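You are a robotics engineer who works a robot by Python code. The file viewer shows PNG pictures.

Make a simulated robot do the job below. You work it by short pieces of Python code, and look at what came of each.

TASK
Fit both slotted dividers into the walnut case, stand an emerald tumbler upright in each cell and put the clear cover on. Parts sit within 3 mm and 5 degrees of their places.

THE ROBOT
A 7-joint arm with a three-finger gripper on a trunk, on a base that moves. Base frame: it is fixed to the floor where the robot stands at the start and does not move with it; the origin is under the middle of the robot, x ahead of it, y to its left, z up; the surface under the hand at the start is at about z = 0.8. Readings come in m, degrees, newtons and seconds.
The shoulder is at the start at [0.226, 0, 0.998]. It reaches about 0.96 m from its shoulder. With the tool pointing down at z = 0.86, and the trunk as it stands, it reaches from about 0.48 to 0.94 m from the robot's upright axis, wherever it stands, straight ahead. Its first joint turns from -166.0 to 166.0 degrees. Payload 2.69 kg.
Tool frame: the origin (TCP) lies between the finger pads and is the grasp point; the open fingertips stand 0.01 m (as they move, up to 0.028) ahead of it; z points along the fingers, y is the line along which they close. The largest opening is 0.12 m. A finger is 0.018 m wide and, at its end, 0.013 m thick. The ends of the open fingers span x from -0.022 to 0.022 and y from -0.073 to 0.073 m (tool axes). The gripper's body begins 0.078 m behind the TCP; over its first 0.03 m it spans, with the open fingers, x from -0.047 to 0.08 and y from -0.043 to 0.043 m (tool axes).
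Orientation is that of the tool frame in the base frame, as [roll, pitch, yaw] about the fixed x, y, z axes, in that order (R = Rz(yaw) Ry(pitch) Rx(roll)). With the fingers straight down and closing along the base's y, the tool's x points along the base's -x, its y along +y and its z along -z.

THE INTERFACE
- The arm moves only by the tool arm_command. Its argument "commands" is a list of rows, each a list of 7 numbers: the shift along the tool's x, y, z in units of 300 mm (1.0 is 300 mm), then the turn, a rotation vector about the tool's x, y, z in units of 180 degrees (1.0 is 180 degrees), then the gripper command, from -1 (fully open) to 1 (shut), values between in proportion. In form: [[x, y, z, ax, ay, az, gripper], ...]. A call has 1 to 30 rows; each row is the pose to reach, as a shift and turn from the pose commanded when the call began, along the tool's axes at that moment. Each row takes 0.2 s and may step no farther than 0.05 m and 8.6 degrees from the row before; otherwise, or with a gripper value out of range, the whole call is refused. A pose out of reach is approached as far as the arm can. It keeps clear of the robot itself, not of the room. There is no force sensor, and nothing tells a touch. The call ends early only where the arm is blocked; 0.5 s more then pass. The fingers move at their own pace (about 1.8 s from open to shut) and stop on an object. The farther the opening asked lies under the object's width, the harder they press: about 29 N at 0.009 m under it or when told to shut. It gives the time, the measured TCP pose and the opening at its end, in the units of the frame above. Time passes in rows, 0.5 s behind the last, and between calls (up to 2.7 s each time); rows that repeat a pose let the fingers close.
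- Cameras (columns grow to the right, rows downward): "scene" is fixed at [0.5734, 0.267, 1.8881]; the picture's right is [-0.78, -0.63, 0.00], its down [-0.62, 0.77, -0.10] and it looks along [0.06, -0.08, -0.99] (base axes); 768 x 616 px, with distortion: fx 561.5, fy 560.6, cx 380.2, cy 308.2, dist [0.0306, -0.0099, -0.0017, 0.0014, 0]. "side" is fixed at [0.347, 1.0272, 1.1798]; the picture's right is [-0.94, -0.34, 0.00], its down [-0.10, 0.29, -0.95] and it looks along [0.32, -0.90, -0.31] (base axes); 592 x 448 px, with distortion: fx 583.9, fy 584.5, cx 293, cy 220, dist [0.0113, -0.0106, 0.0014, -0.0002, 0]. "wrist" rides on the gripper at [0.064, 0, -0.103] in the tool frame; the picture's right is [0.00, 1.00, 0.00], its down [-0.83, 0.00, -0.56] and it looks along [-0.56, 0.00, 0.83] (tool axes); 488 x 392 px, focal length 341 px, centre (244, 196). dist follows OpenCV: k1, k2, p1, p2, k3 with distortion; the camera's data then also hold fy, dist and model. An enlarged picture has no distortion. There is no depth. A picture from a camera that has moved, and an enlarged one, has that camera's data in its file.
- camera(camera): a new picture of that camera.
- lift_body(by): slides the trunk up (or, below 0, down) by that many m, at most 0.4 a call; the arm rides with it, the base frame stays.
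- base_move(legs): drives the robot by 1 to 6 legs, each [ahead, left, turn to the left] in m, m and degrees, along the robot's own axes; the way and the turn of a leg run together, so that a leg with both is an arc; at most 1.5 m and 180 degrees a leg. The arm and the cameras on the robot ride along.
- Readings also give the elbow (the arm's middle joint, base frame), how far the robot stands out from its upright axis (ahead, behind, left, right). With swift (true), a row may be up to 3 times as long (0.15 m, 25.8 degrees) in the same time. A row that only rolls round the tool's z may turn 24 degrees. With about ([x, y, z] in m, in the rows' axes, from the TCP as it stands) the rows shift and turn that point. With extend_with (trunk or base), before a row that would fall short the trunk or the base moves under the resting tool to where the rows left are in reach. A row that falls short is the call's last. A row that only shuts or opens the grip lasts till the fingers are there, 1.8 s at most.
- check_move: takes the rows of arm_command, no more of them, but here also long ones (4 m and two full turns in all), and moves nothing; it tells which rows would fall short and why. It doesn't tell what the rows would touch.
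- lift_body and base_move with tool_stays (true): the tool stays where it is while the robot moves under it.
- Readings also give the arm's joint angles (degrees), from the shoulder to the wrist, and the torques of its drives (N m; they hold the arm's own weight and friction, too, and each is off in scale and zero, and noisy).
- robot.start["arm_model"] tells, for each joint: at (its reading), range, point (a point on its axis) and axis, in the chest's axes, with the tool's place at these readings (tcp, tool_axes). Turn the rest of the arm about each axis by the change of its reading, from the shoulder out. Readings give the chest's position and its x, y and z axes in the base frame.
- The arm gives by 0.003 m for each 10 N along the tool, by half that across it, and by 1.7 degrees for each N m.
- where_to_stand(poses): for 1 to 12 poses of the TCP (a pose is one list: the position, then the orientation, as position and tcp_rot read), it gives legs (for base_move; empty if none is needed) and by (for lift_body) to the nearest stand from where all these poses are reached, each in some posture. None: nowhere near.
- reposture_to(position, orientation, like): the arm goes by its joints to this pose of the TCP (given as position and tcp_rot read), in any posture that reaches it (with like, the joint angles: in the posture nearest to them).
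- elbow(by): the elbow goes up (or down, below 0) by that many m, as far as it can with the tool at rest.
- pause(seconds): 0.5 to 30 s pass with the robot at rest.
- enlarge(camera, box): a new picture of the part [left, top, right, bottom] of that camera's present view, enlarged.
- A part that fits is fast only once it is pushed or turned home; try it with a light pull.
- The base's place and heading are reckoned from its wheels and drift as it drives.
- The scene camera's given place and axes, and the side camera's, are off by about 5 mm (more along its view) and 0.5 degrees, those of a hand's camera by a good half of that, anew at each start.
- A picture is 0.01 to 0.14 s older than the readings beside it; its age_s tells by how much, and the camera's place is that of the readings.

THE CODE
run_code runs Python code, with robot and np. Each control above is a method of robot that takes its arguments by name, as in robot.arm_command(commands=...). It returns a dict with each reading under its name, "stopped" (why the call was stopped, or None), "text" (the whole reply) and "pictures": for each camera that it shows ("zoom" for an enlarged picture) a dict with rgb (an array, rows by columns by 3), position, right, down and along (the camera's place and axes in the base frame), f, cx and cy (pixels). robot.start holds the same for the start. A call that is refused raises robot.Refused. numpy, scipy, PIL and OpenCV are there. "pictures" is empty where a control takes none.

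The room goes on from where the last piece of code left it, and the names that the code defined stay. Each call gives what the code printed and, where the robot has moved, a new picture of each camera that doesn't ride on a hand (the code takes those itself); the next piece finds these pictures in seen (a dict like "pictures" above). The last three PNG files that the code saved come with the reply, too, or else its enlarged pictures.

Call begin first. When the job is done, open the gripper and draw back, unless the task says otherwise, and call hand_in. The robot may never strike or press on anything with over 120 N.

Request:
begin()

```text
The code runs in /workdir/runs/start0.
t: 0.0
position: [0.5716, 0.0494, 1.0603]
tcp_rot: [180.0, 0.0, 180.0]
grip_width: 0.1201
joint angles: [52.1, 107.4, -52.6, 112.5, -56.7, 114.9, -106.1]
joint torques: [0.05, 10.41, 4.64, -2.44, -0.03, -0.11, 0.1]
elbow: [0.4568, -0.2499, 1.1259]
trunk travel left (down, up): [-0.575, 0.038]
robot x, y, heading: [-0.002, 0.003, 0.0]
stands out: [0.619, 0.306, 0.306, 0.319]
chest position: [0.127, -0.0008, 0.9982]
chest axes: [[1.0, 0.0, 0.0], [0.0, 1.0, 0.0], [0.0, 0.0, 1.0]]
at 0 s; pictures: scene, side
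```

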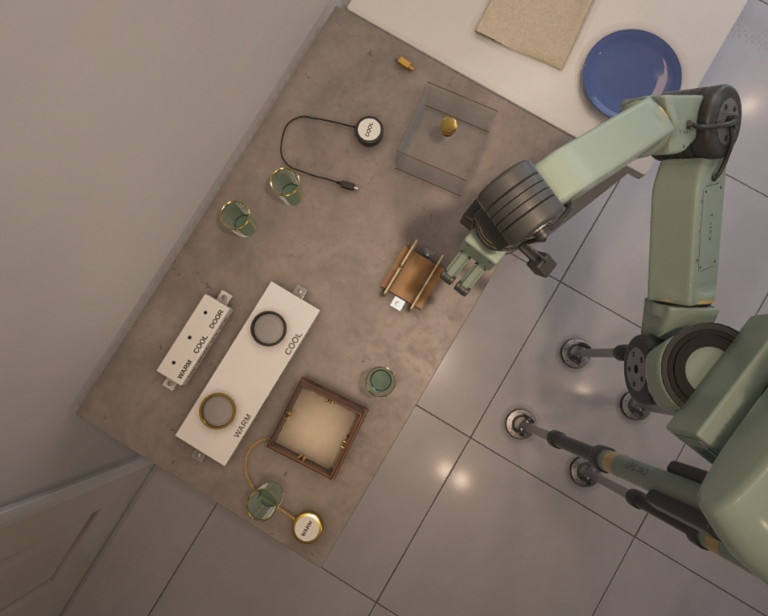

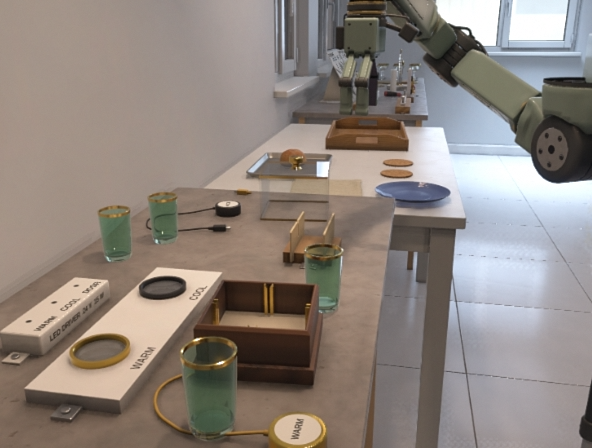

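```python
import numpy as np, json
from PIL import Image
print(robot.start.keys())
print(robot.start['arm_model'])
print(robot.start['text'])
for k,v in robot.start['pictures'].items():
    print(k,{a:b for a,b in v.items() if a!='rgb'})
r=robot.enlarge(camera='scene',box=[250,350,410,490]); Image.fromarray(r['pictures']['zoom']['rgb']).save('a.png')
print({a:b for a,b in r['pictures']['zoom'].items() if a!='rgb'}, r['pictures']['zoom']['rgb'].shape)
r=robot.enlarge(camera='scene',box=[360,220,480,330]); Image.fromarray(r['pictures']['zoom']['rgb']).save('b.png')
r=robot.enlarge(camera='side',box=[170,180,370,400]); Image.fromarray(r['pictures']['zoom']['rgb']).save('c.png')
```

```text
dict_keys(['stopped', 'text', 't', 'position', 'tcp_rot', 'grip_width', 'joint angles', 'joint torques', 'elbow', 'trunk travel left (down, up)', 'robot x, y, heading', 'stands out', 'chest position', 'chest axes', 'pictures', 'arm_model'])
{'at': [52.08, 107.39, -52.58, 112.52, -56.7, 114.88, -106.09], 'range': [[-164.0, 164.0], [-66.0, 124.0], [-147.0, 147.0], [2.0, 147.0], [-164.0, 164.0], [-115.0, 115.0], [-172.0, 172.0]], 'point': [[0.1, 0.0, 0.1], [0.1, 0.0, 0.0], [0.1633, -0.0813, 0.0323], [0.3293, -0.2487, 0.128], [0.3843, -0.1644, 0.1941], [0.4458, 0.049, 0.2973], [0.4458, 0.049, 0.2273]], 'axis': [[0.0, 0.0, -1.0], [-0.7889, -0.6145, 0.0], [0.5865, -0.7528, 0.2989], [-0.6252, -0.1862, 0.7579], [0.2511, 0.8715, 0.4212], [-0.9609, 0.2769, -0.0002], [0.0003, 0.0004, -1.0]], 'slides': [False, False, False, False, False, False, False], 'tcp': [0.4458, 0.0491, 0.0619], 'tool_axes': [[-1.0, -0.0003, -0.0003], [-0.0003, 1.0, 0.0004], [0.0003, 0.0004, -1.0]]}
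t: 0.0
position: [0.5716, 0.0494, 1.0603]
tcp_rot: [180.0, 0.0, 180.0]
grip_width: 0.1201
joint angles: [52.1, 107.4, -52.6, 112.5, -56.7, 114.9, -106.1]
joint torques: [0.05, 10.41, 4.64, -2.44, -0.03, -0.11, 0.1]
elbow: [0.4568, -0.2499, 1.1259]
trunk travel left (down, up): [-0.575, 0.038]
robot x, y, heading: [-0.002, 0.003, 0.0]
stands out: [0.619, 0.306, 0.306, 0.319]
chest position: [0.127, -0.0008, 0.9982]
chest axes: [[1.0, 0.0, 0.0], [0.0, 1.0, 0.0], [0.0, 0.0, 1.0]]
scene {'position': array([0.5734, 0.267 , 1.8881]), 'right': array([-0.7788, -0.6273,  0.    ]), 'down': array([-0.6241,  0.7749, -0.1   ]), 'along': array([ 0.0627, -0.0778, -0.995 ]), 'f': 561.5, 'cx': 380.2, 'cy': 308.2, 'fy': 560.6, 'dist': array([ 0.0306, -0.0099, -0.0017,  0.0014,  0.    ]), 'model': 'radial', 'age_s': 0.119}
wrist {'position': array([0.5074, 0.0486, 1.1629]), 'right': array([-5.e-03,  1.e+00,  4.e-04]), 'down': array([0.8311, 0.0039, 0.5561]), 'along': array([ 0.5561,  0.0031, -0.8311]), 'f': 341.3, 'cx': 244.0, 'cy': 196.0, 'age_s': 0.114}
side {'position': array([0.347 , 1.0272, 1.1798]), 'right': array([-0.942 , -0.3356,  0.    ]), 'down': array([-0.1026,  0.2879, -0.9522]), 'along': array([ 0.3195, -0.8969, -0.3056]), 'f': 583.9, 'cx': 293.0, 'cy': 220.0, 'fy': 584.5, 'dist': array([ 0.0113, -0.0106,  0.0014, -0.0002,  0.    ]), 'model': 'radial', 'age_s': 0.13}
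{'position': array([0.5734, 0.267 , 1.8881]), 'right': array([-0.7788, -0.6273,  0.    ]), 'down': array([-0.6241,  0.7749, -0.1   ]), 'along': array([ 0.0627, -0.0778, -0.995 ]), 'f': 2464.8, 'cx': 604.1, 'cy': -184.0, 'age_s': 0.119} (614, 768, 3)
at 0 s; pictures: a.png, b.png, c.png
```

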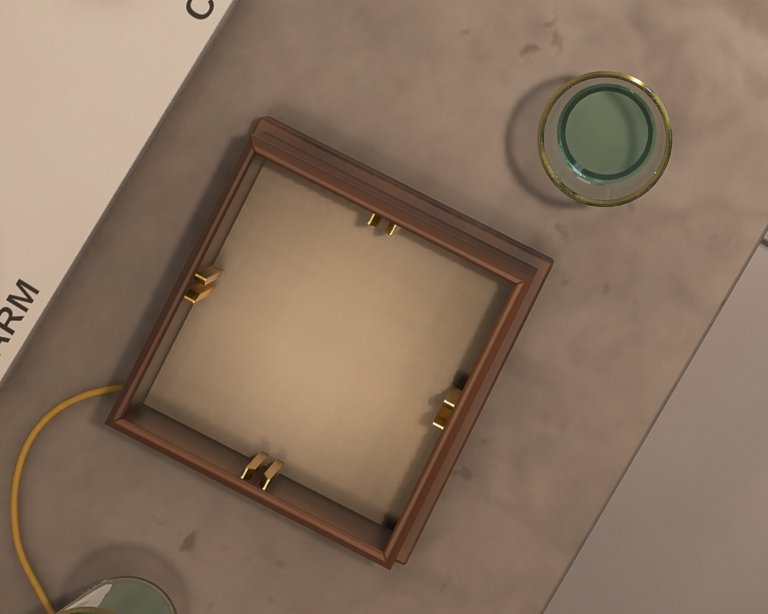

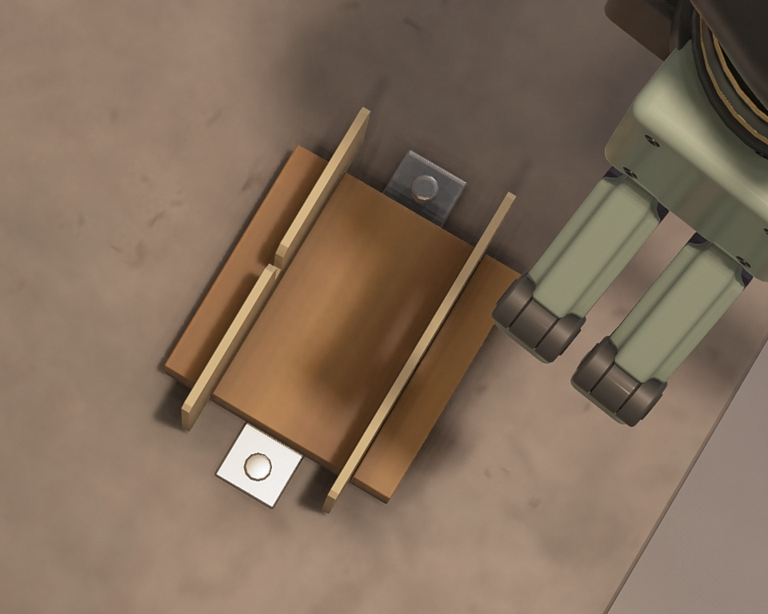

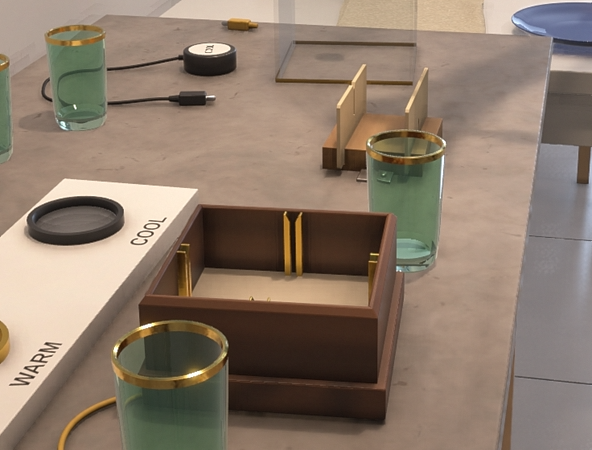

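```python
r=robot.camera(camera='wrist'); Image.fromarray(r['pictures']['wrist']['rgb']).resize((976,784),Image.LANCZOS).save('a.png')
r=robot.enlarge(camera='scene',box=[380,70,520,200]); Image.fromarray(r['pictures']['zoom']['rgb']).save('b.png')
r=robot.enlarge(camera='side',box=[240,140,360,270]); Image.fromarray(r['pictures']['zoom']['rgb']).save('c.png')
```

```text
at 0 s; pictures: a.png, b.png, c.png
```

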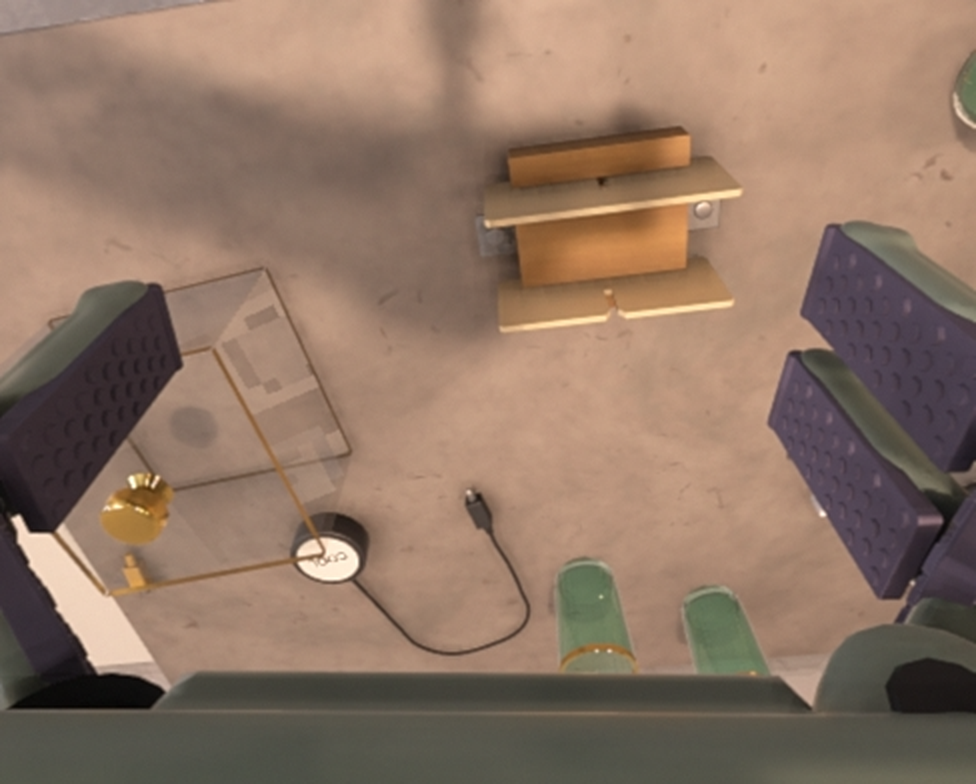

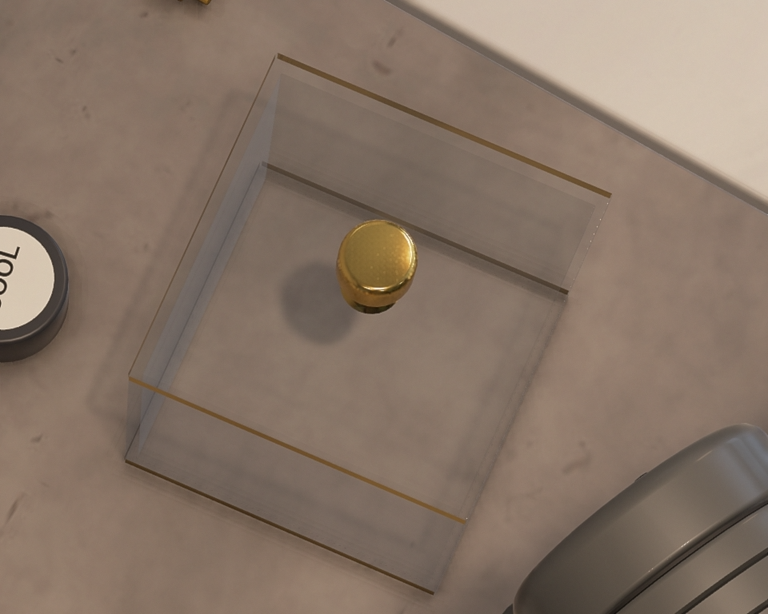

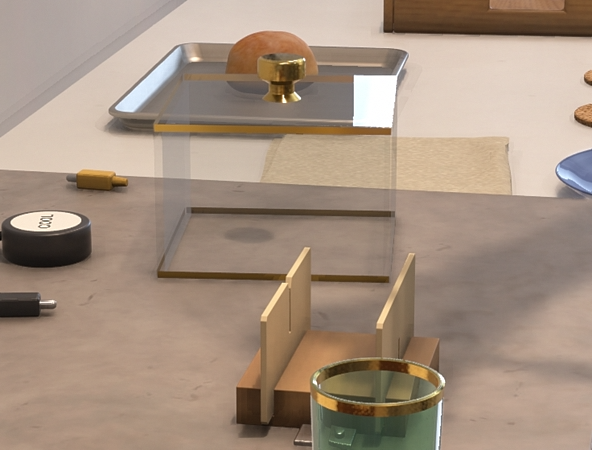

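```python
import cv2
from scipy.spatial.transform import Rotation as Rot
from scipy.optimize import least_squares
np.set_printoptions(precision=4,suppress=True)
def camR(c):
    R=np.array([c['right'],c['down'],c['along']],float)
    U,S,Vt=np.linalg.svd(R); return U@Vt
def ray(c,u,v):
    f=c['f']; fy=c.get('fy',f)
    if 'dist' in c:
        K=np.array([[f,0,c['cx']],[0,fy,c['cy']],[0,0,1]])
        p=cv2.undistortPoints(np.array([[[u,v]]],float),K,np.array(c['dist'],float))[0,0]
    else: p=np.array([(u-c['cx'])/f,(v-c['cy'])/fy])
    d=camR(c).T@np.array([p[0],p[1],1.]); return np.array(c['position'],float),d/np.linalg.norm(d)
def proj(c,P):
    P=np.atleast_2d(np.array(P,float)); q=(P-c['position'])@camR(c).T
    x=q[:,0]/q[:,2]; y=q[:,1]/q[:,2]
    if 'dist' in c:
        k1,k2,p1,p2,k3=c['dist']; r2=x*x+y*y; s=1+k1*r2+k2*r2**2+k3*r2**3
        x,y=x*s+2*p1*x*y+p2*(r2+2*x*x), y*s+p1*(r2+2*y*y)+2*p2*x*y
    return np.c_[c['f']*x+c['cx'],c.get('fy',c['f'])*y+c['cy']]
def onz(c,u,v,z):
    o,d=ray(c,u,v); return o+d*(z-o[2])/d[2]
def tri(obs):
    A=np.zeros((3,3)); b=np.zeros(3); L=[]
    for c,u,v in obs:
        o,d=ray(c,u,v); M=np.eye(3)-np.outer(d,d); A+=M; b+=M@o; L.append((o,M))
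    P=np.linalg.solve(A,b); return P,np.array([np.linalg.norm(M@(P-o)) for o,M in L])
def zoom(cam,box): return robot.enlarge(camera=cam,box=box)['pictures']['zoom']
def save(c,n,s=1):
    im=Image.fromarray(c['rgb'] if isinstance(c,dict) else c)
    if s!=1: im=im.resize((int(im.width*s),int(im.height*s)),Image.LANCZOS)
    im.save(n)
S0=robot.start['pictures']['scene']; D0=robot.start['pictures']['side']; W0=robot.start['pictures']['wrist']
zc=zoom('scene',[250,350,410,490]); zr=zoom('scene',[360,220,480,330]); zcv=zoom('scene',[380,70,520,200])
dc=zoom('side',[170,180,370,400]); dcv=zoom('side',[240,140,360,270])
print('case top corners')
for a,b in [((252,137),(198,205)),((535,275),(396,214)),((391,568),(378,313)),((107,421),(139,301))]:
    print(tri([(zc,*a),(dc,*b)]))
print('plinth', tri([(zc,553,262),(dc,405,273)]))
print('dividers')
print(tri([(zr,366,109),(dcv,308,248),(W0,250,164.5)]))
print(tri([(zr,186,408),(dcv,263,319),(W0,366.5,151)]))
print(tri([(zr,512,195),(dcv,412,254),(W0,242.5,112)]))
print(tri([(zr,330,496),(dcv,379,323),(W0,370.5,96)]))
print('knob',tri([(zcv,377,256),(dcv,281,58),(W0,67,259)]))
print('cover bottom',tri([(zcv,126,461),(dcv,158,277),(W0,175,227)]),tri([(zcv,434,593),(dcv,389,281),(W0,133,134)]))
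print('cover top',tri([(zcv,130,376),(dcv,154,125),(W0,162,277)]),tri([(zcv,466,521),(dcv,393,128),(W0,106,174)]))
print('tumblers rim')
for a,b in [((380.5,381),(323,250)),((263,503),(209,351)),((235,214),(114,211)),((285,182),(162,197))]:
    print(tri([(S0,*a),(D0,*b)]))
```

```text
case top corners
(array([0.6715, 0.3831, 0.8659]), array([0.0045, 0.0045]))
(array([0.5461, 0.3532, 0.8661]), array([0.0049, 0.0049]))
(array([0.5174, 0.4804, 0.8663]), array([0.0043, 0.0043]))
(array([0.6448, 0.5091, 0.8646]), array([0.005, 0.005]))
plinth (array([0.5417, 0.3475, 0.8225]), array([0.0043, 0.0043]))
dividers
(array([0.669 , 0.0513, 0.867 ]), array([0.007 , 0.0049, 0.0042]))
(array([0.6534, 0.1647, 0.866 ]), array([0.006 , 0.005 , 0.0024]))
(array([0.6142, 0.0438, 0.8677]), array([0.0074, 0.0047, 0.0042]))
(array([0.5987, 0.1571, 0.8681]), array([0.0056, 0.0043, 0.0021]))
knob (array([ 0.7484, -0.1313,  0.9241]), array([0.0087, 0.006 , 0.0093]))
cover bottom (array([ 0.7974, -0.0473,  0.8064]), array([0.008 , 0.0048, 0.005 ])) (array([ 0.6627, -0.0814,  0.8082]), array([0.0092, 0.0044, 0.0068]))
cover top (array([ 0.7975, -0.0468,  0.8987]), array([0.0077, 0.0056, 0.0062])) (array([ 0.6621, -0.0806,  0.9012]), array([0.0085, 0.0042, 0.0073]))
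tumblers rim
(array([0.5596, 0.2907, 0.8901]), array([0.0049, 0.0049]))
(array([0.5863, 0.5821, 0.8862]), array([0.0051, 0.0051]))
(array([0.955 , 0.2227, 0.8863]), array([0.005, 0.005]))
(array([0.923 , 0.1197, 0.8873]), array([0.0057, 0.0057]))
at 0 s; pictures: 010_zoom.png, 011_zoom.png, 012_zoom.png
```

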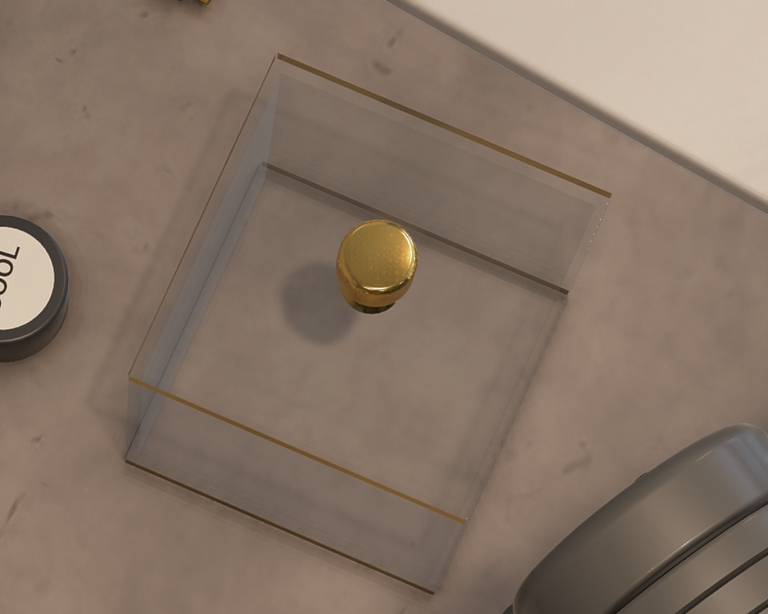

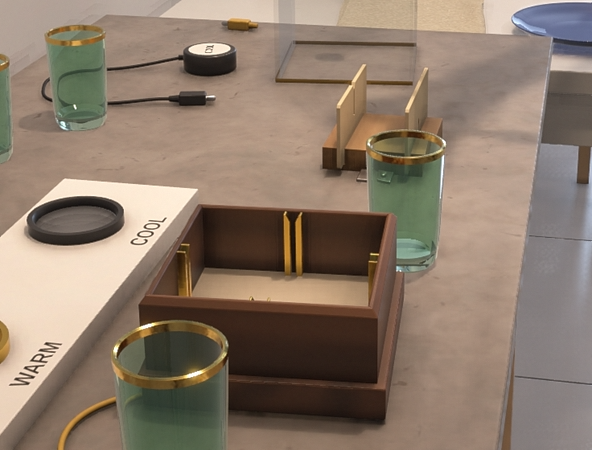

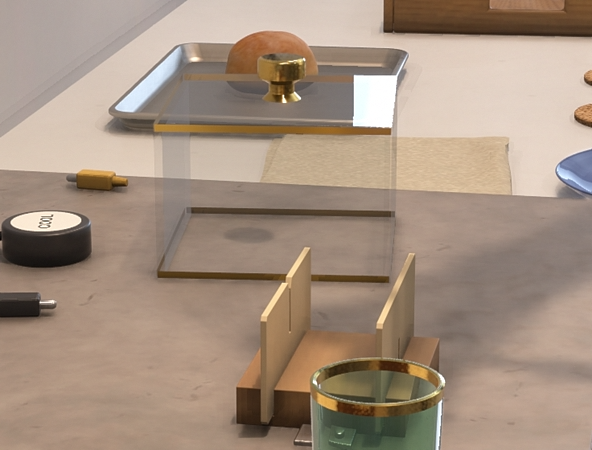

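```python
def Rdown(psi):
    # psi: heading (deg) of tool -x axis in base; psi=0 is start orientation
    return Rot.from_euler('xyz',[180,0,180+psi],degrees=True).as_matrix()
def eul(R): return Rot.from_matrix(R).as_euler('xyz',degrees=True)
def P6(p,psi): return [float(x) for x in p]+[float(x) for x in eul(Rdown(psi))]
poses=[P6((0.955,0.2227,0.87),0),P6((0.955,0.2227,1.0),0),P6((0.923,0.12,0.87),0),P6((0.586,0.582,0.87),0),P6((0.56,0.29,0.87),0),P6((0.56,0.29,1.0),0),P6((0.595,0.43,0.88),45),P6((0.595,0.43,1.03),13),P6((0.748,-0.13,0.92),13),P6((0.748,-0.13,1.03),13),P6((0.606,0.1,0.86),98)]
print(robot.where_to_stand(poses=poses)['text'])
for uv in [(330,568),(416,405),(490,272),(78,412),(338,7),(575,137)]:
    print(uv,onz(S0,*uv,0.805))
for uv in [(575,352),(520,424),(585,470),(635,405)]:
    print(uv,onz(S0,*uv,0.03))
save(zoom('side',[190,265,330,385]),'a.png',1.5)
save(zoom('side',[400,0,592,448]),'b.png')
```

```text
legs: [[0.15, 0.15, 0.0]]
by: -0.1
(330, 568) [0.4112 0.6165 0.805 ]
(416, 405) [0.4722 0.2841 0.805 ]
(490, 272) [ 0.5197 -0.007   0.805 ]
(78, 412) [0.9628 0.6953 0.805 ]
(338, 7) [ 1.0942 -0.2423  0.805 ]
(575, 137) [ 0.5552 -0.3258  0.805 ]
(575, 352) [ 0.1012 -0.1665  0.03  ]
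(520, 424) [0.0993 0.1321 0.03  ]
(585, 470) [-0.1502  0.1173  0.03  ]
(635, 405) [-0.152  -0.1499  0.03  ]
at 0 s; pictures: scene, side, a.png, b.png
```

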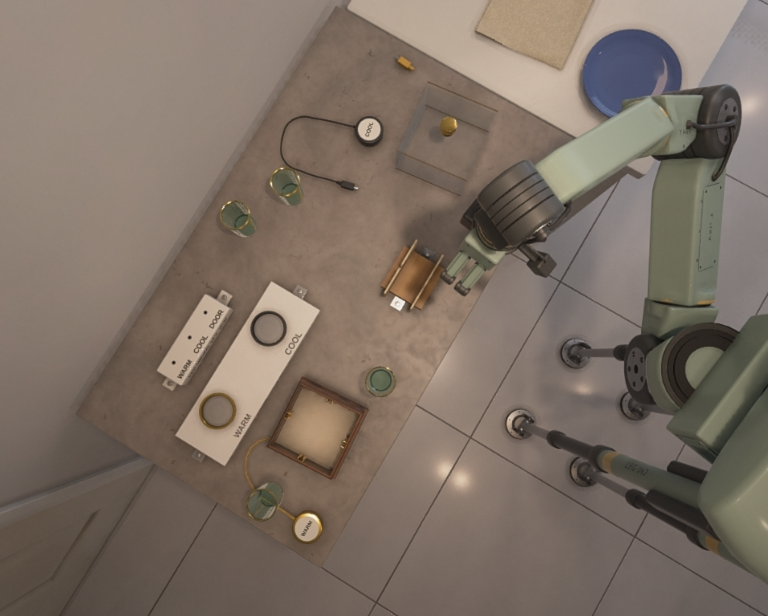

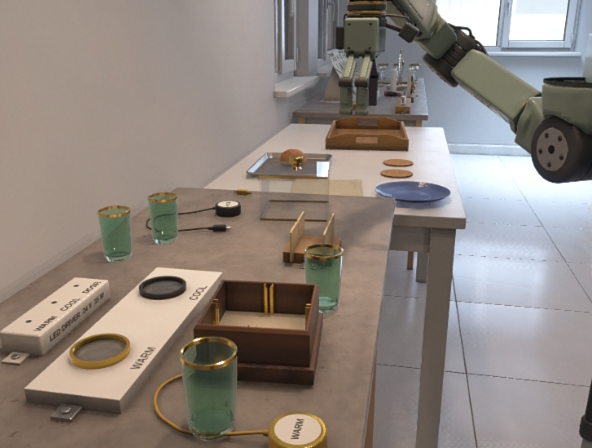

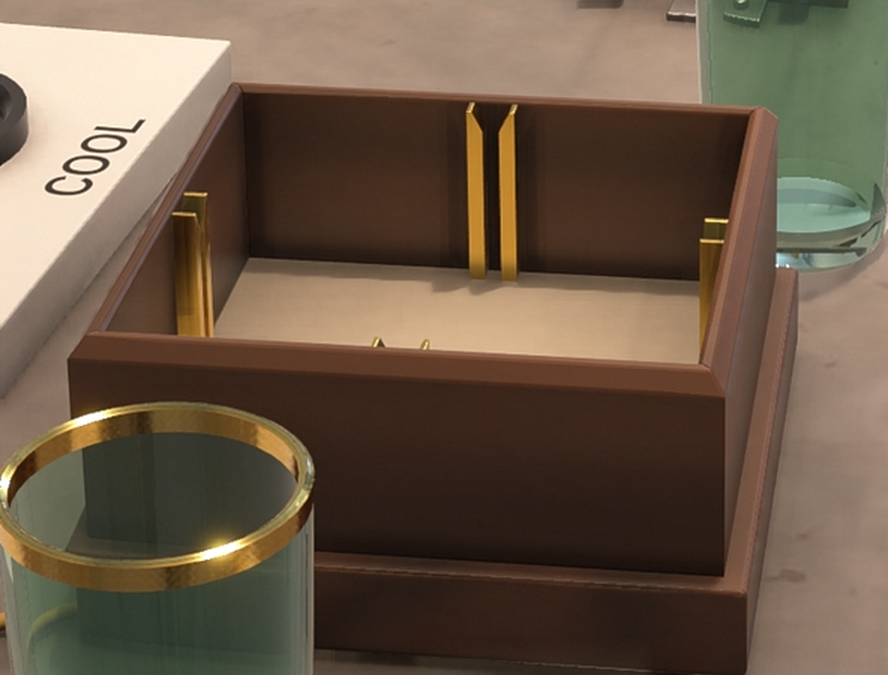

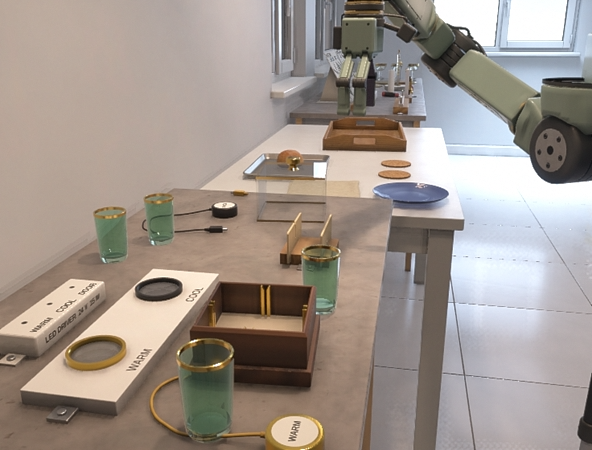

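```python
AM=robot.start['arm_model']
q0=np.array(AM['at']); JP=np.array(AM['point']); JA=np.array(AM['axis']); JA/=np.linalg.norm(JA,axis=1)[:,None]
JR=np.array(AM['range']); T0p=np.array(AM['tcp']); T0R=np.array(AM['tool_axes']).T
def fk(q,full=False):
    R=np.eye(3); t=np.zeros(3); pts=[]; axs=[]
    for i in range(7):
        pts.append(R@JP[i]+t); axs.append(R@JA[i])
        Ri=Rot.from_rotvec(JA[i]*np.radians(q[i]-q0[i])).as_matrix()
        t=t+R@(JP[i]-Ri@JP[i]); R=R@Ri
    if full: return R@T0p+t,R@T0R,np.array(pts),np.array(axs)
    return R@T0p+t,R@T0R
def ik(p,R,qi,it=60,margin=0):
    q=np.array(qi,float)
    for k in range(it):
        pp,RR,pts,axs=fk(q,True)
        e=np.r_[p-pp,0.3*Rot.from_matrix(R@RR.T).as_rotvec()]
        if np.linalg.norm(e)<2e-4: break
        J=np.vstack([np.cross(axs,pp-pts).T,0.3*axs.T])
        free=np.ones(7,bool)
        for _ in range(3):
            Jf=J*free
            dq=Jf.T@np.linalg.solve(Jf@Jf.T+1e-4*np.eye(6),e); dq=np.degrees(dq)
            m=np.abs(dq).max()
            if m>15: dq*=15/m
            bad=((q+dq<JR[:,0]+margin)|(q+dq>JR[:,1]-margin))&free&((q<=JR[:,0]+margin+1e-6)|(q>=JR[:,1]-margin-1e-6))
            if not bad.any(): break
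            free&=~bad
        q=np.clip(q+dq,JR[:,0]+margin,JR[:,1]-margin)
    return q,np.linalg.norm(e)
print(fk(np.zeros(7),True))
# reach map: radius from the first joint vs height above chest
for dz in [-0.2,-0.15,-0.1,-0.05,0,0.03,0.06,0.1,0.15]:
    s=''
    for r in np.arange(0.2,0.8,0.025):
        q,e=ik(np.array([0.1+r,0,dz]),Rdown(0),q0)
        s+='#' if e<1e-3 else '.'
    print(dz,s)
print(np.arange(0.2,0.8,0.025))
```

```text
(array([ 0.0999,  0.0002, -0.9554]), array([[-1.    ,  0.0001, -0.    ],
       [ 0.0001,  1.    ,  0.0001],
       [ 0.    ,  0.0001, -1.    ]]), array([[ 0.1   ,  0.    ,  0.1   ],
       [ 0.1   ,  0.    , -0.    ],
       [ 0.1   , -0.    , -0.108 ],
       [ 0.1353,  0.0001, -0.36  ],
       [ 0.1   ,  0.0001, -0.4751],
       [ 0.0999,  0.0001, -0.72  ],
       [ 0.0999,  0.0001, -0.79  ]]), array([[ 0.    ,  0.    , -1.    ],
       [-0.0001, -1.    ,  0.    ],
       [ 0.    ,  0.0001, -1.    ],
       [-0.0001, -1.    , -0.0001],
       [-0.0001,  0.0002, -1.    ],
       [-0.0001, -1.    , -0.0001],
       [-0.    ,  0.0001, -1.    ]]))
-0.2 ...##################....
-0.15 ...##################....
-0.1 ..###################....
-0.05 ####################.....
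0 ####################.....
0.03 ###################......
0.06 ###################......
0.1 ##################.......
0.15 ##########...............
[0.2   0.225 0.25  0.275 0.3   0.325 0.35  0.375 0.4   0.425 0.45  0.475
 0.5   0.525 0.55  0.575 0.6   0.625 0.65  0.675 0.7   0.725 0.75  0.775
 0.8  ]
at 0 s; pictures: none, as the robot has not moved
```

```python
r=robot.base_move(legs=[[0.08,0.10,0]])
print(r['text'])
r=robot.pause(seconds=1.0); print(r['text'])
```

```text
t: 1.7
position: [0.6511, 0.1478, 1.0605]
tcp_rot: [179.9, 0.0, 179.9]
grip_width: 0.1201
joint angles: [52.1, 107.4, -52.6, 112.5, -56.7, 114.9, -106.1]
joint torques: [-0.18, 10.09, 4.52, -2.54, -0.07, -0.06, 0.05]
elbow: [0.5302, -0.1492, 1.1268]
trunk travel left (down, up): [-0.575, 0.038]
robot x, y, heading: [0.0801, 0.1002, -0.1]
stands out: [0.619, 0.306, 0.306, 0.319]
chest position: [0.205, 0.1011, 0.9983]
chest axes: [[1.0, -0.0033, -0.0002], [0.0033, 1.0, -0.0002], [0.0002, 0.0002, 1.0]]
t: 2.7
position: [0.6512, 0.148, 1.0607]
tcp_rot: [179.9, 0.0, 179.9]
grip_width: 0.1201
joint angles: [52.1, 107.4, -52.6, 112.5, -56.7, 114.9, -106.1]
joint torques: [-0.39, 10.25, 4.46, -2.56, -0.02, -0.09, 0.01]
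elbow: [0.5302, -0.1492, 1.1268]
trunk travel left (down, up): [-0.575, 0.038]
robot x, y, heading: [0.0805, 0.1006, -0.1]
stands out: [0.619, 0.306, 0.306, 0.319]
chest position: [0.2052, 0.1014, 0.9983]
chest axes: [[1.0, -0.0033, 0.0], [0.0033, 1.0, 0.0], [0.0, 0.0, 1.0]]
at 3 s; pictures: scene, side
```

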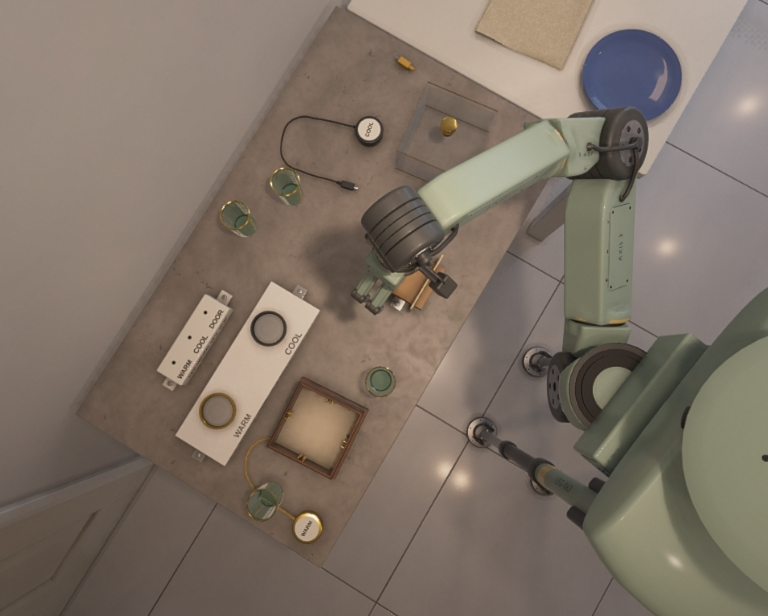

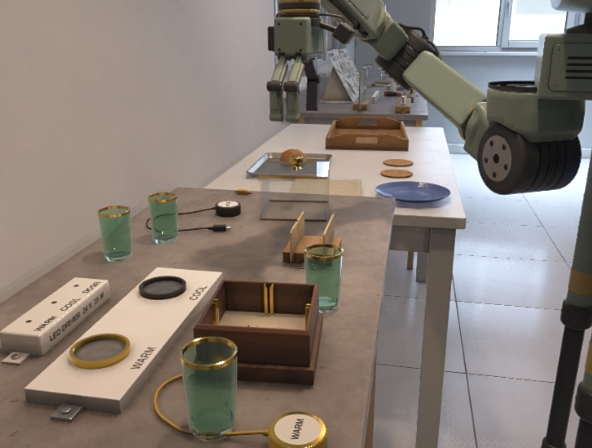

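```python
import time
ST={'r':r,'g':-1.0}
def meas(r=None):
    r=r or ST['r']; return np.array(r['position'],float),Rot.from_euler('xyz',r['tcp_rot'],degrees=True).as_matrix()
def sync(): ST['p'],ST['R']=meas()
sync()
def g_of(w): return float(np.clip(1-2*w/0.12,-1,1))
def mkrows(way,step=0.03,astep=7.0,g=None,hold=0):
    # way: list of (p,R); relative to commanded
    p0,R0=ST['p'],ST['R']; pc,Rc=p0,R0; out=[]
    g=ST['g'] if g is None else g
    for p,R in way:
        p=np.array(p,float); rv=Rot.from_matrix(Rc.T@R).as_rotvec()
        n=max(1,int(np.ceil(max(np.linalg.norm(p-pc)/step,np.degrees(np.linalg.norm(rv))/astep)-1e-9)))
        for i in range(1,n+1):
            out.append((pc+(p-pc)*i/n,Rc@Rot.from_rotvec(rv*i/n).as_matrix()))
        pc,Rc=p,R
    out+= [out[-1]]*hold
    return out,g
def torows(out,g):
    p0,R0=ST['p'],ST['R']
    return [[float(x) for x in np.r_[R0.T@(p-p0)/0.3,Rot.from_matrix(R0.T@R).as_rotvec()/np.pi,g]] for p,R in out]
def status(r=None):
    r=r or ST['r']; p,R=meas(r)
    e=(p-ST['p'])*1000; a=np.degrees(Rot.from_matrix(R@ST['R'].T).as_rotvec())
    print('t',r['t'],'p',p,'rot',r['tcp_rot'],'w',r['grip_width'],'err mm',e.round(1),'deg',a.round(2),'q',r['joint angles'],'stop',r['stopped'])
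def path(way,step=0.03,astep=7.0,g=None,hold=0,quiet=False):
    out,g=mkrows(way,step,astep,g,hold)
    while out:
        ch,out=out[:30],out[30:]
        r=robot.arm_command(commands=torows(ch,g)); ST['r']=r; ST['g']=g
        ST['p'],ST['R']=ch[-1]
        if r['stopped'] or 'short' in r['text']:
            print('!!',r['text']); status(); sync(); raise RuntimeError('stopped')
    if not quiet: status()
    return r
def goto(p,R=None,**k):
    if R is None: R=ST['R']
    elif np.isscalar(R): R=Rdown(R)
    return path([(p,R)],**k)
def check(way,step=0.05,astep=8):
    out,g=mkrows([(p,Rdown(R) if np.isscalar(R) else R) for p,R in way],step,astep)
    if len(out)>30: out=[out[int(i)] for i in np.linspace(0,len(out)-1,30)]
    print(robot.check_move(commands=torows(out,g))['text'])
def grip(w=None,g=None,hold=1):
    g=g_of(w) if g is None else g
    return path([(ST['p'],ST['R'])],g=g,hold=hold)
check([((0.65,0.15,1.0),0),((0.58,0.43,1.0),13)])
r=path([((0.65,0.15,1.0),Rdown(0)),((0.58,0.43,1.0),Rdown(13))],hold=1)
print(r['text'], r['pictures'].keys())
w=robot.camera(camera='wrist')['pictures']['wrist']; save(w,'a.png',2)
print({a:b for a,b in w.items() if a!='rgb'})
```

```text
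every row is in reach
t 5.9 p [0.5794 0.43   0.9996] rot [-179.7, 0.2, -167.1] w 0.1201 err mm [-0.6 -0.  -0.4] deg [-0.25 -0.26 -0.1 ] q [9.3, 115.7, -72.2, 105.6, -60.4, 98.9, -90.5] stop None
t: 5.9
position: [0.5794, 0.43, 0.9996]
tcp_rot: [-179.7, 0.2, -167.1]
grip_width: 0.1201
joint angles: [9.3, 115.7, -72.2, 105.6, -60.4, 98.9, -90.5]
joint torques: [-0.16, 9.79, 4.93, -2.27, -0.09, -0.16, 0.07]
elbow: [0.6261, 0.0822, 1.1628]
joints allow a turn about the tool's z of: [260.0, -90.0]
trunk travel left (down, up): [-0.575, 0.038]
robot x, y, heading: [0.0805, 0.1005, -0.1]
stands out: [0.618, 0.306, 0.416, 0.306]
chest position: [0.2051, 0.1012, 0.9979]
chest axes: [[1.0, -0.0034, 0.0], [0.0034, 1.0, 0.0001], [0.0, -0.0001, 1.0]] dict_keys([])
{'position': array([0.5177, 0.4167, 1.1016]), 'right': array([-0.23  ,  0.9732, -0.006 ]), 'down': array([0.8065, 0.194 , 0.5586]), 'along': array([ 0.5448,  0.1236, -0.8295]), 'f': 341.3, 'cx': 244.0, 'cy': 196.0, 'age_s': 0.119}
at 6 s; pictures: scene, side, a.png
```

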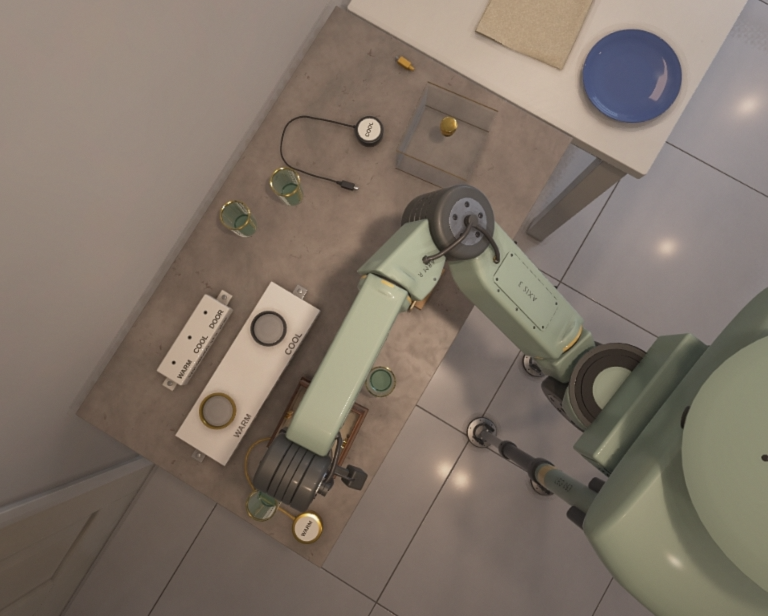

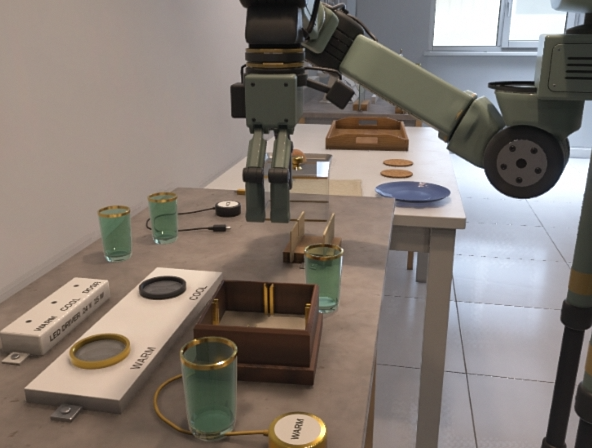

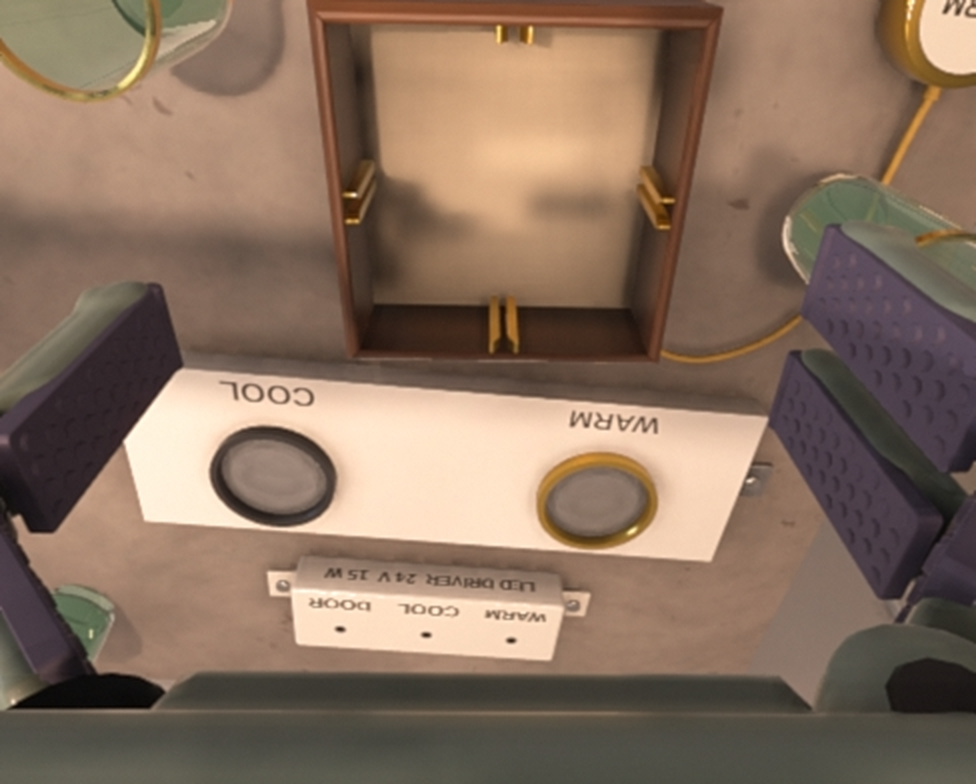

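```python
def mosaic(cam='wrist',box=(0,0,488,340),n=3,S=3):
    t0=time.time()
    rr=robot.camera(camera=cam); base=rr['pictures'][cam]
    H,W=base['rgb'].shape[:2]
    l,t,r_,b=box
    out=np.zeros((int((b-t)*S),int((r_-l)*S),3),np.uint8)
    f=base['f']*S; cx=(base['cx']-l)*S; cy=(base['cy']-t)*S
    tw,th=W/n,H/n
    nx=int(np.ceil((r_-l)/tw-1e-6)); ny=int(np.ceil((b-t)/th-1e-6))
    info=[]
    for j in range(ny):
        for i in range(nx):
            x0=l+(r_-l)*i/nx; x1=l+(r_-l)*(i+1)/nx; y0=t+(b-t)*j/ny; y1=t+(b-t)*(j+1)/ny
            z=zoom(cam,[int(x0),int(y0),int(np.ceil(x1)),int(np.ceil(y1))])
            k=f/z['f']
            # pixel centres at +0.5
            M=np.array([[k,0,cx-k*z['cx']+0.5*k-0.5],[0,k,cy-k*z['cy']+0.5*k-0.5]])
            im=cv2.warpAffine(z['rgb'],M,(out.shape[1],out.shape[0]),flags=cv2.INTER_CUBIC,borderMode=cv2.BORDER_REPLICATE)
            a0,a1,b0,b1=[int(round(v)) for v in ((x0-l)*S,(x1-l)*S,(y0-t)*S,(y1-t)*S)]
            out[b0:b1,a0:a1]=im[b0:b1,a0:a1]
            info.append((z['f'],z['cx'],z['cy'],z['rgb'].shape,z['position']))
    c={k:base[k] for k in ('position','right','down','along')}
    c.update(rgb=out,f=f,cx=cx,cy=cy,base=base,info=info,tcp=meas(),w=ST['r']['grip_width'],q=ST['r']['joint angles'],dt=time.time()-t0)
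    return c
goto((0.555,0.425,1.0),13,hold=1)
m=mosaic(); save(m,'a.png'); print(m['dt'],m['info'], m['position'])
p,R=m['tcp']; print(R.T@(m['position']-p), camR(m)@R)
```

```text
t 6.4 p [0.5544 0.426  0.9996] rot [-179.7, 0.4, -166.9] w 0.1201 err mm [-0.6  1.  -0.4] deg [-0.2  -0.46  0.1 ] q [8.7, 113.4, -68.7, 109.4, -60.8, 100.7, -85.3] stop None
12.405924320220947 [(1021.7, 730.5, 586.8, (392, 488, 3), array([0.4916, 0.4118, 1.102 ])), (1015.5, 244.0, 583.2, (392, 488, 3), array([0.4916, 0.4118, 1.102 ])), (1021.7, -242.5, 586.8, (392, 488, 3), array([0.4916, 0.4118, 1.102 ])), (1021.7, 730.5, 273.8, (392, 488, 3), array([0.4916, 0.4118, 1.102 ])), (1015.5, 244.0, 273.4, (392, 488, 3), array([0.4916, 0.4118, 1.102 ])), (1021.7, -242.5, 273.8, (392, 488, 3), array([0.4916, 0.4118, 1.102 ])), (1021.7, 730.5, -64.5, (392, 488, 3), array([0.4916, 0.4118, 1.102 ])), (1015.5, 244.0, -62.9, (392, 488, 3), array([0.4916, 0.4118, 1.102 ])), (1021.7, -242.5, -64.5, (392, 488, 3), array([0.4916, 0.4118, 1.102 ]))] [0.4916 0.4118 1.102 ]
[ 0.0637 -0.0001 -0.1028] [[ 0.0038  1.     -0.0028]
 [-0.8311  0.0016 -0.5561]
 [-0.5561  0.0044  0.8311]]
at 6 s; pictures: scene, side, a.png
```

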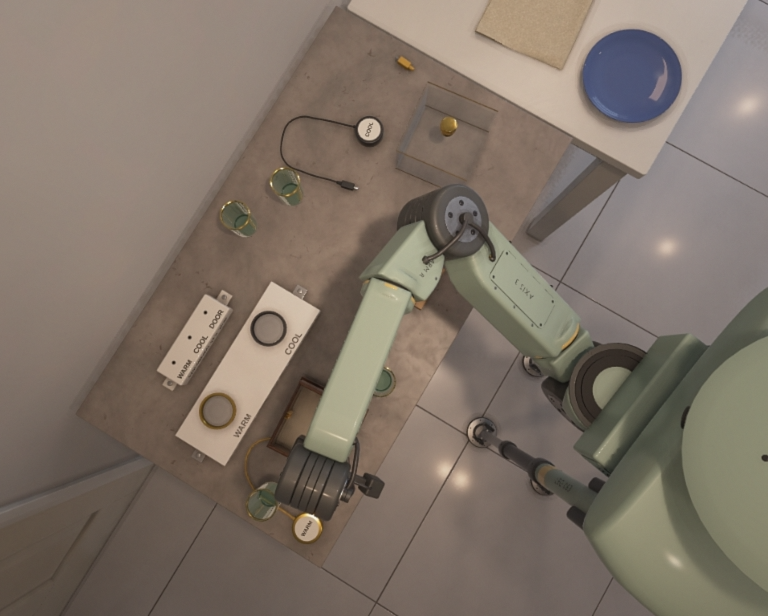

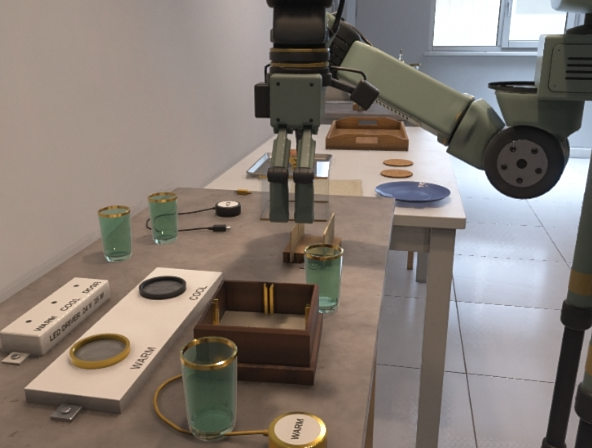

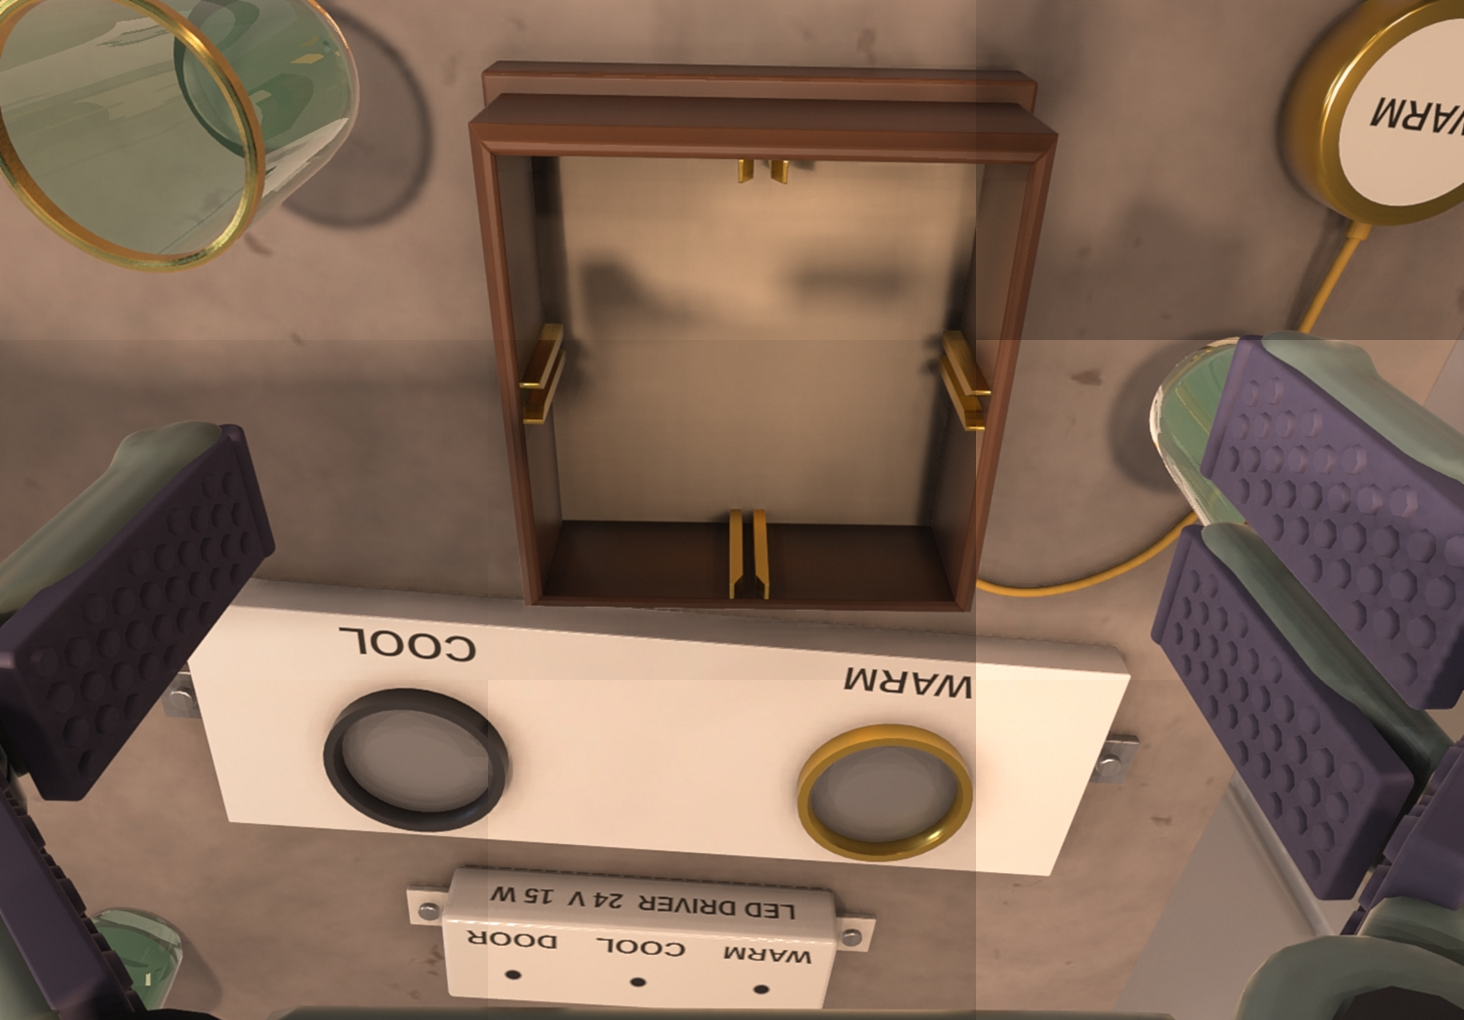

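```python
V={'c13':m}
C0=np.array([0.595,0.433])
def u(psi): return np.array([np.cos(np.radians(psi)),np.sin(np.radians(psi))])
def turn_to(p,psi,**k):
    # turn via explicit psi interpolation (never the short way round by accident)
    p0=ST['p'].copy(); s0=ST.get('psi',13.0); n=max(1,int(np.ceil(abs(psi-s0)/60)))
    way=[(p0+(np.array(p)-p0)*i/n,Rdown(s0+(psi-s0)*i/n)) for i in range(1,n+1)]
    k.setdefault('hold',1); r=path(way,**k); ST['psi']=psi; return r
ST['psi']=13
for nm,psi,fn in [('c93',93,'a.png'),('c-77',-77,'b.png'),('c-167',-167,'c.png')]:
    turn_to(np.r_[C0-0.04*u(psi),1.0],psi)
    m=mosaic(); V[nm]=m; save(m,fn)
    p,R=m['tcp']; print(R.T@(m['position']-p), (camR(m)@R).ravel())
```

```text
t 9.5 p [0.5968 0.3929 0.9985] rot [-180.0, 0.0, -87.0] w 0.1201 err mm [-0.3 -0.2 -1.5] deg [ 0. -0. -0.] q [11.5, 104.1, -63.2, 108.8, -66.8, 109.6, -168.4] stop None
[ 0.0644 -0.0016 -0.1043] [ 0.0048  1.     -0.0009 -0.8317  0.0035 -0.5552 -0.5552  0.0034  0.8317]
t 15.4 p [0.5869 0.4716 0.9984] rot [179.7, 0.0, 102.8] w 0.1201 err mm [ 0.9 -0.4 -1.6] deg [ 0.07 -0.29 -0.2 ] q [2.2, 115.0, -75.2, 98.7, -62.9, 99.5, -0.9] stop None
[ 0.0637 -0.0007 -0.1041] [ 0.0073  1.      0.0014 -0.8316  0.0068 -0.5553 -0.5553  0.0029  0.8317]
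t 18.7 p [0.6339 0.4417 0.9973] rot [-179.9, 0.0, 12.9] w 0.1201 err mm [-0.1 -0.3 -2.7] deg [ 0.1   0.02 -0.1 ] q [8.3, 116.8, -77.2, 96.9, -61.6, 98.1, 80.6] stop None
[ 0.0654 -0.0002 -0.1046] [ 0.0048  1.     -0.002  -0.8308  0.0029 -0.5566 -0.5566  0.0043  0.8308]
at 19 s; pictures: scene, side, a.png, b.png, c.png
```

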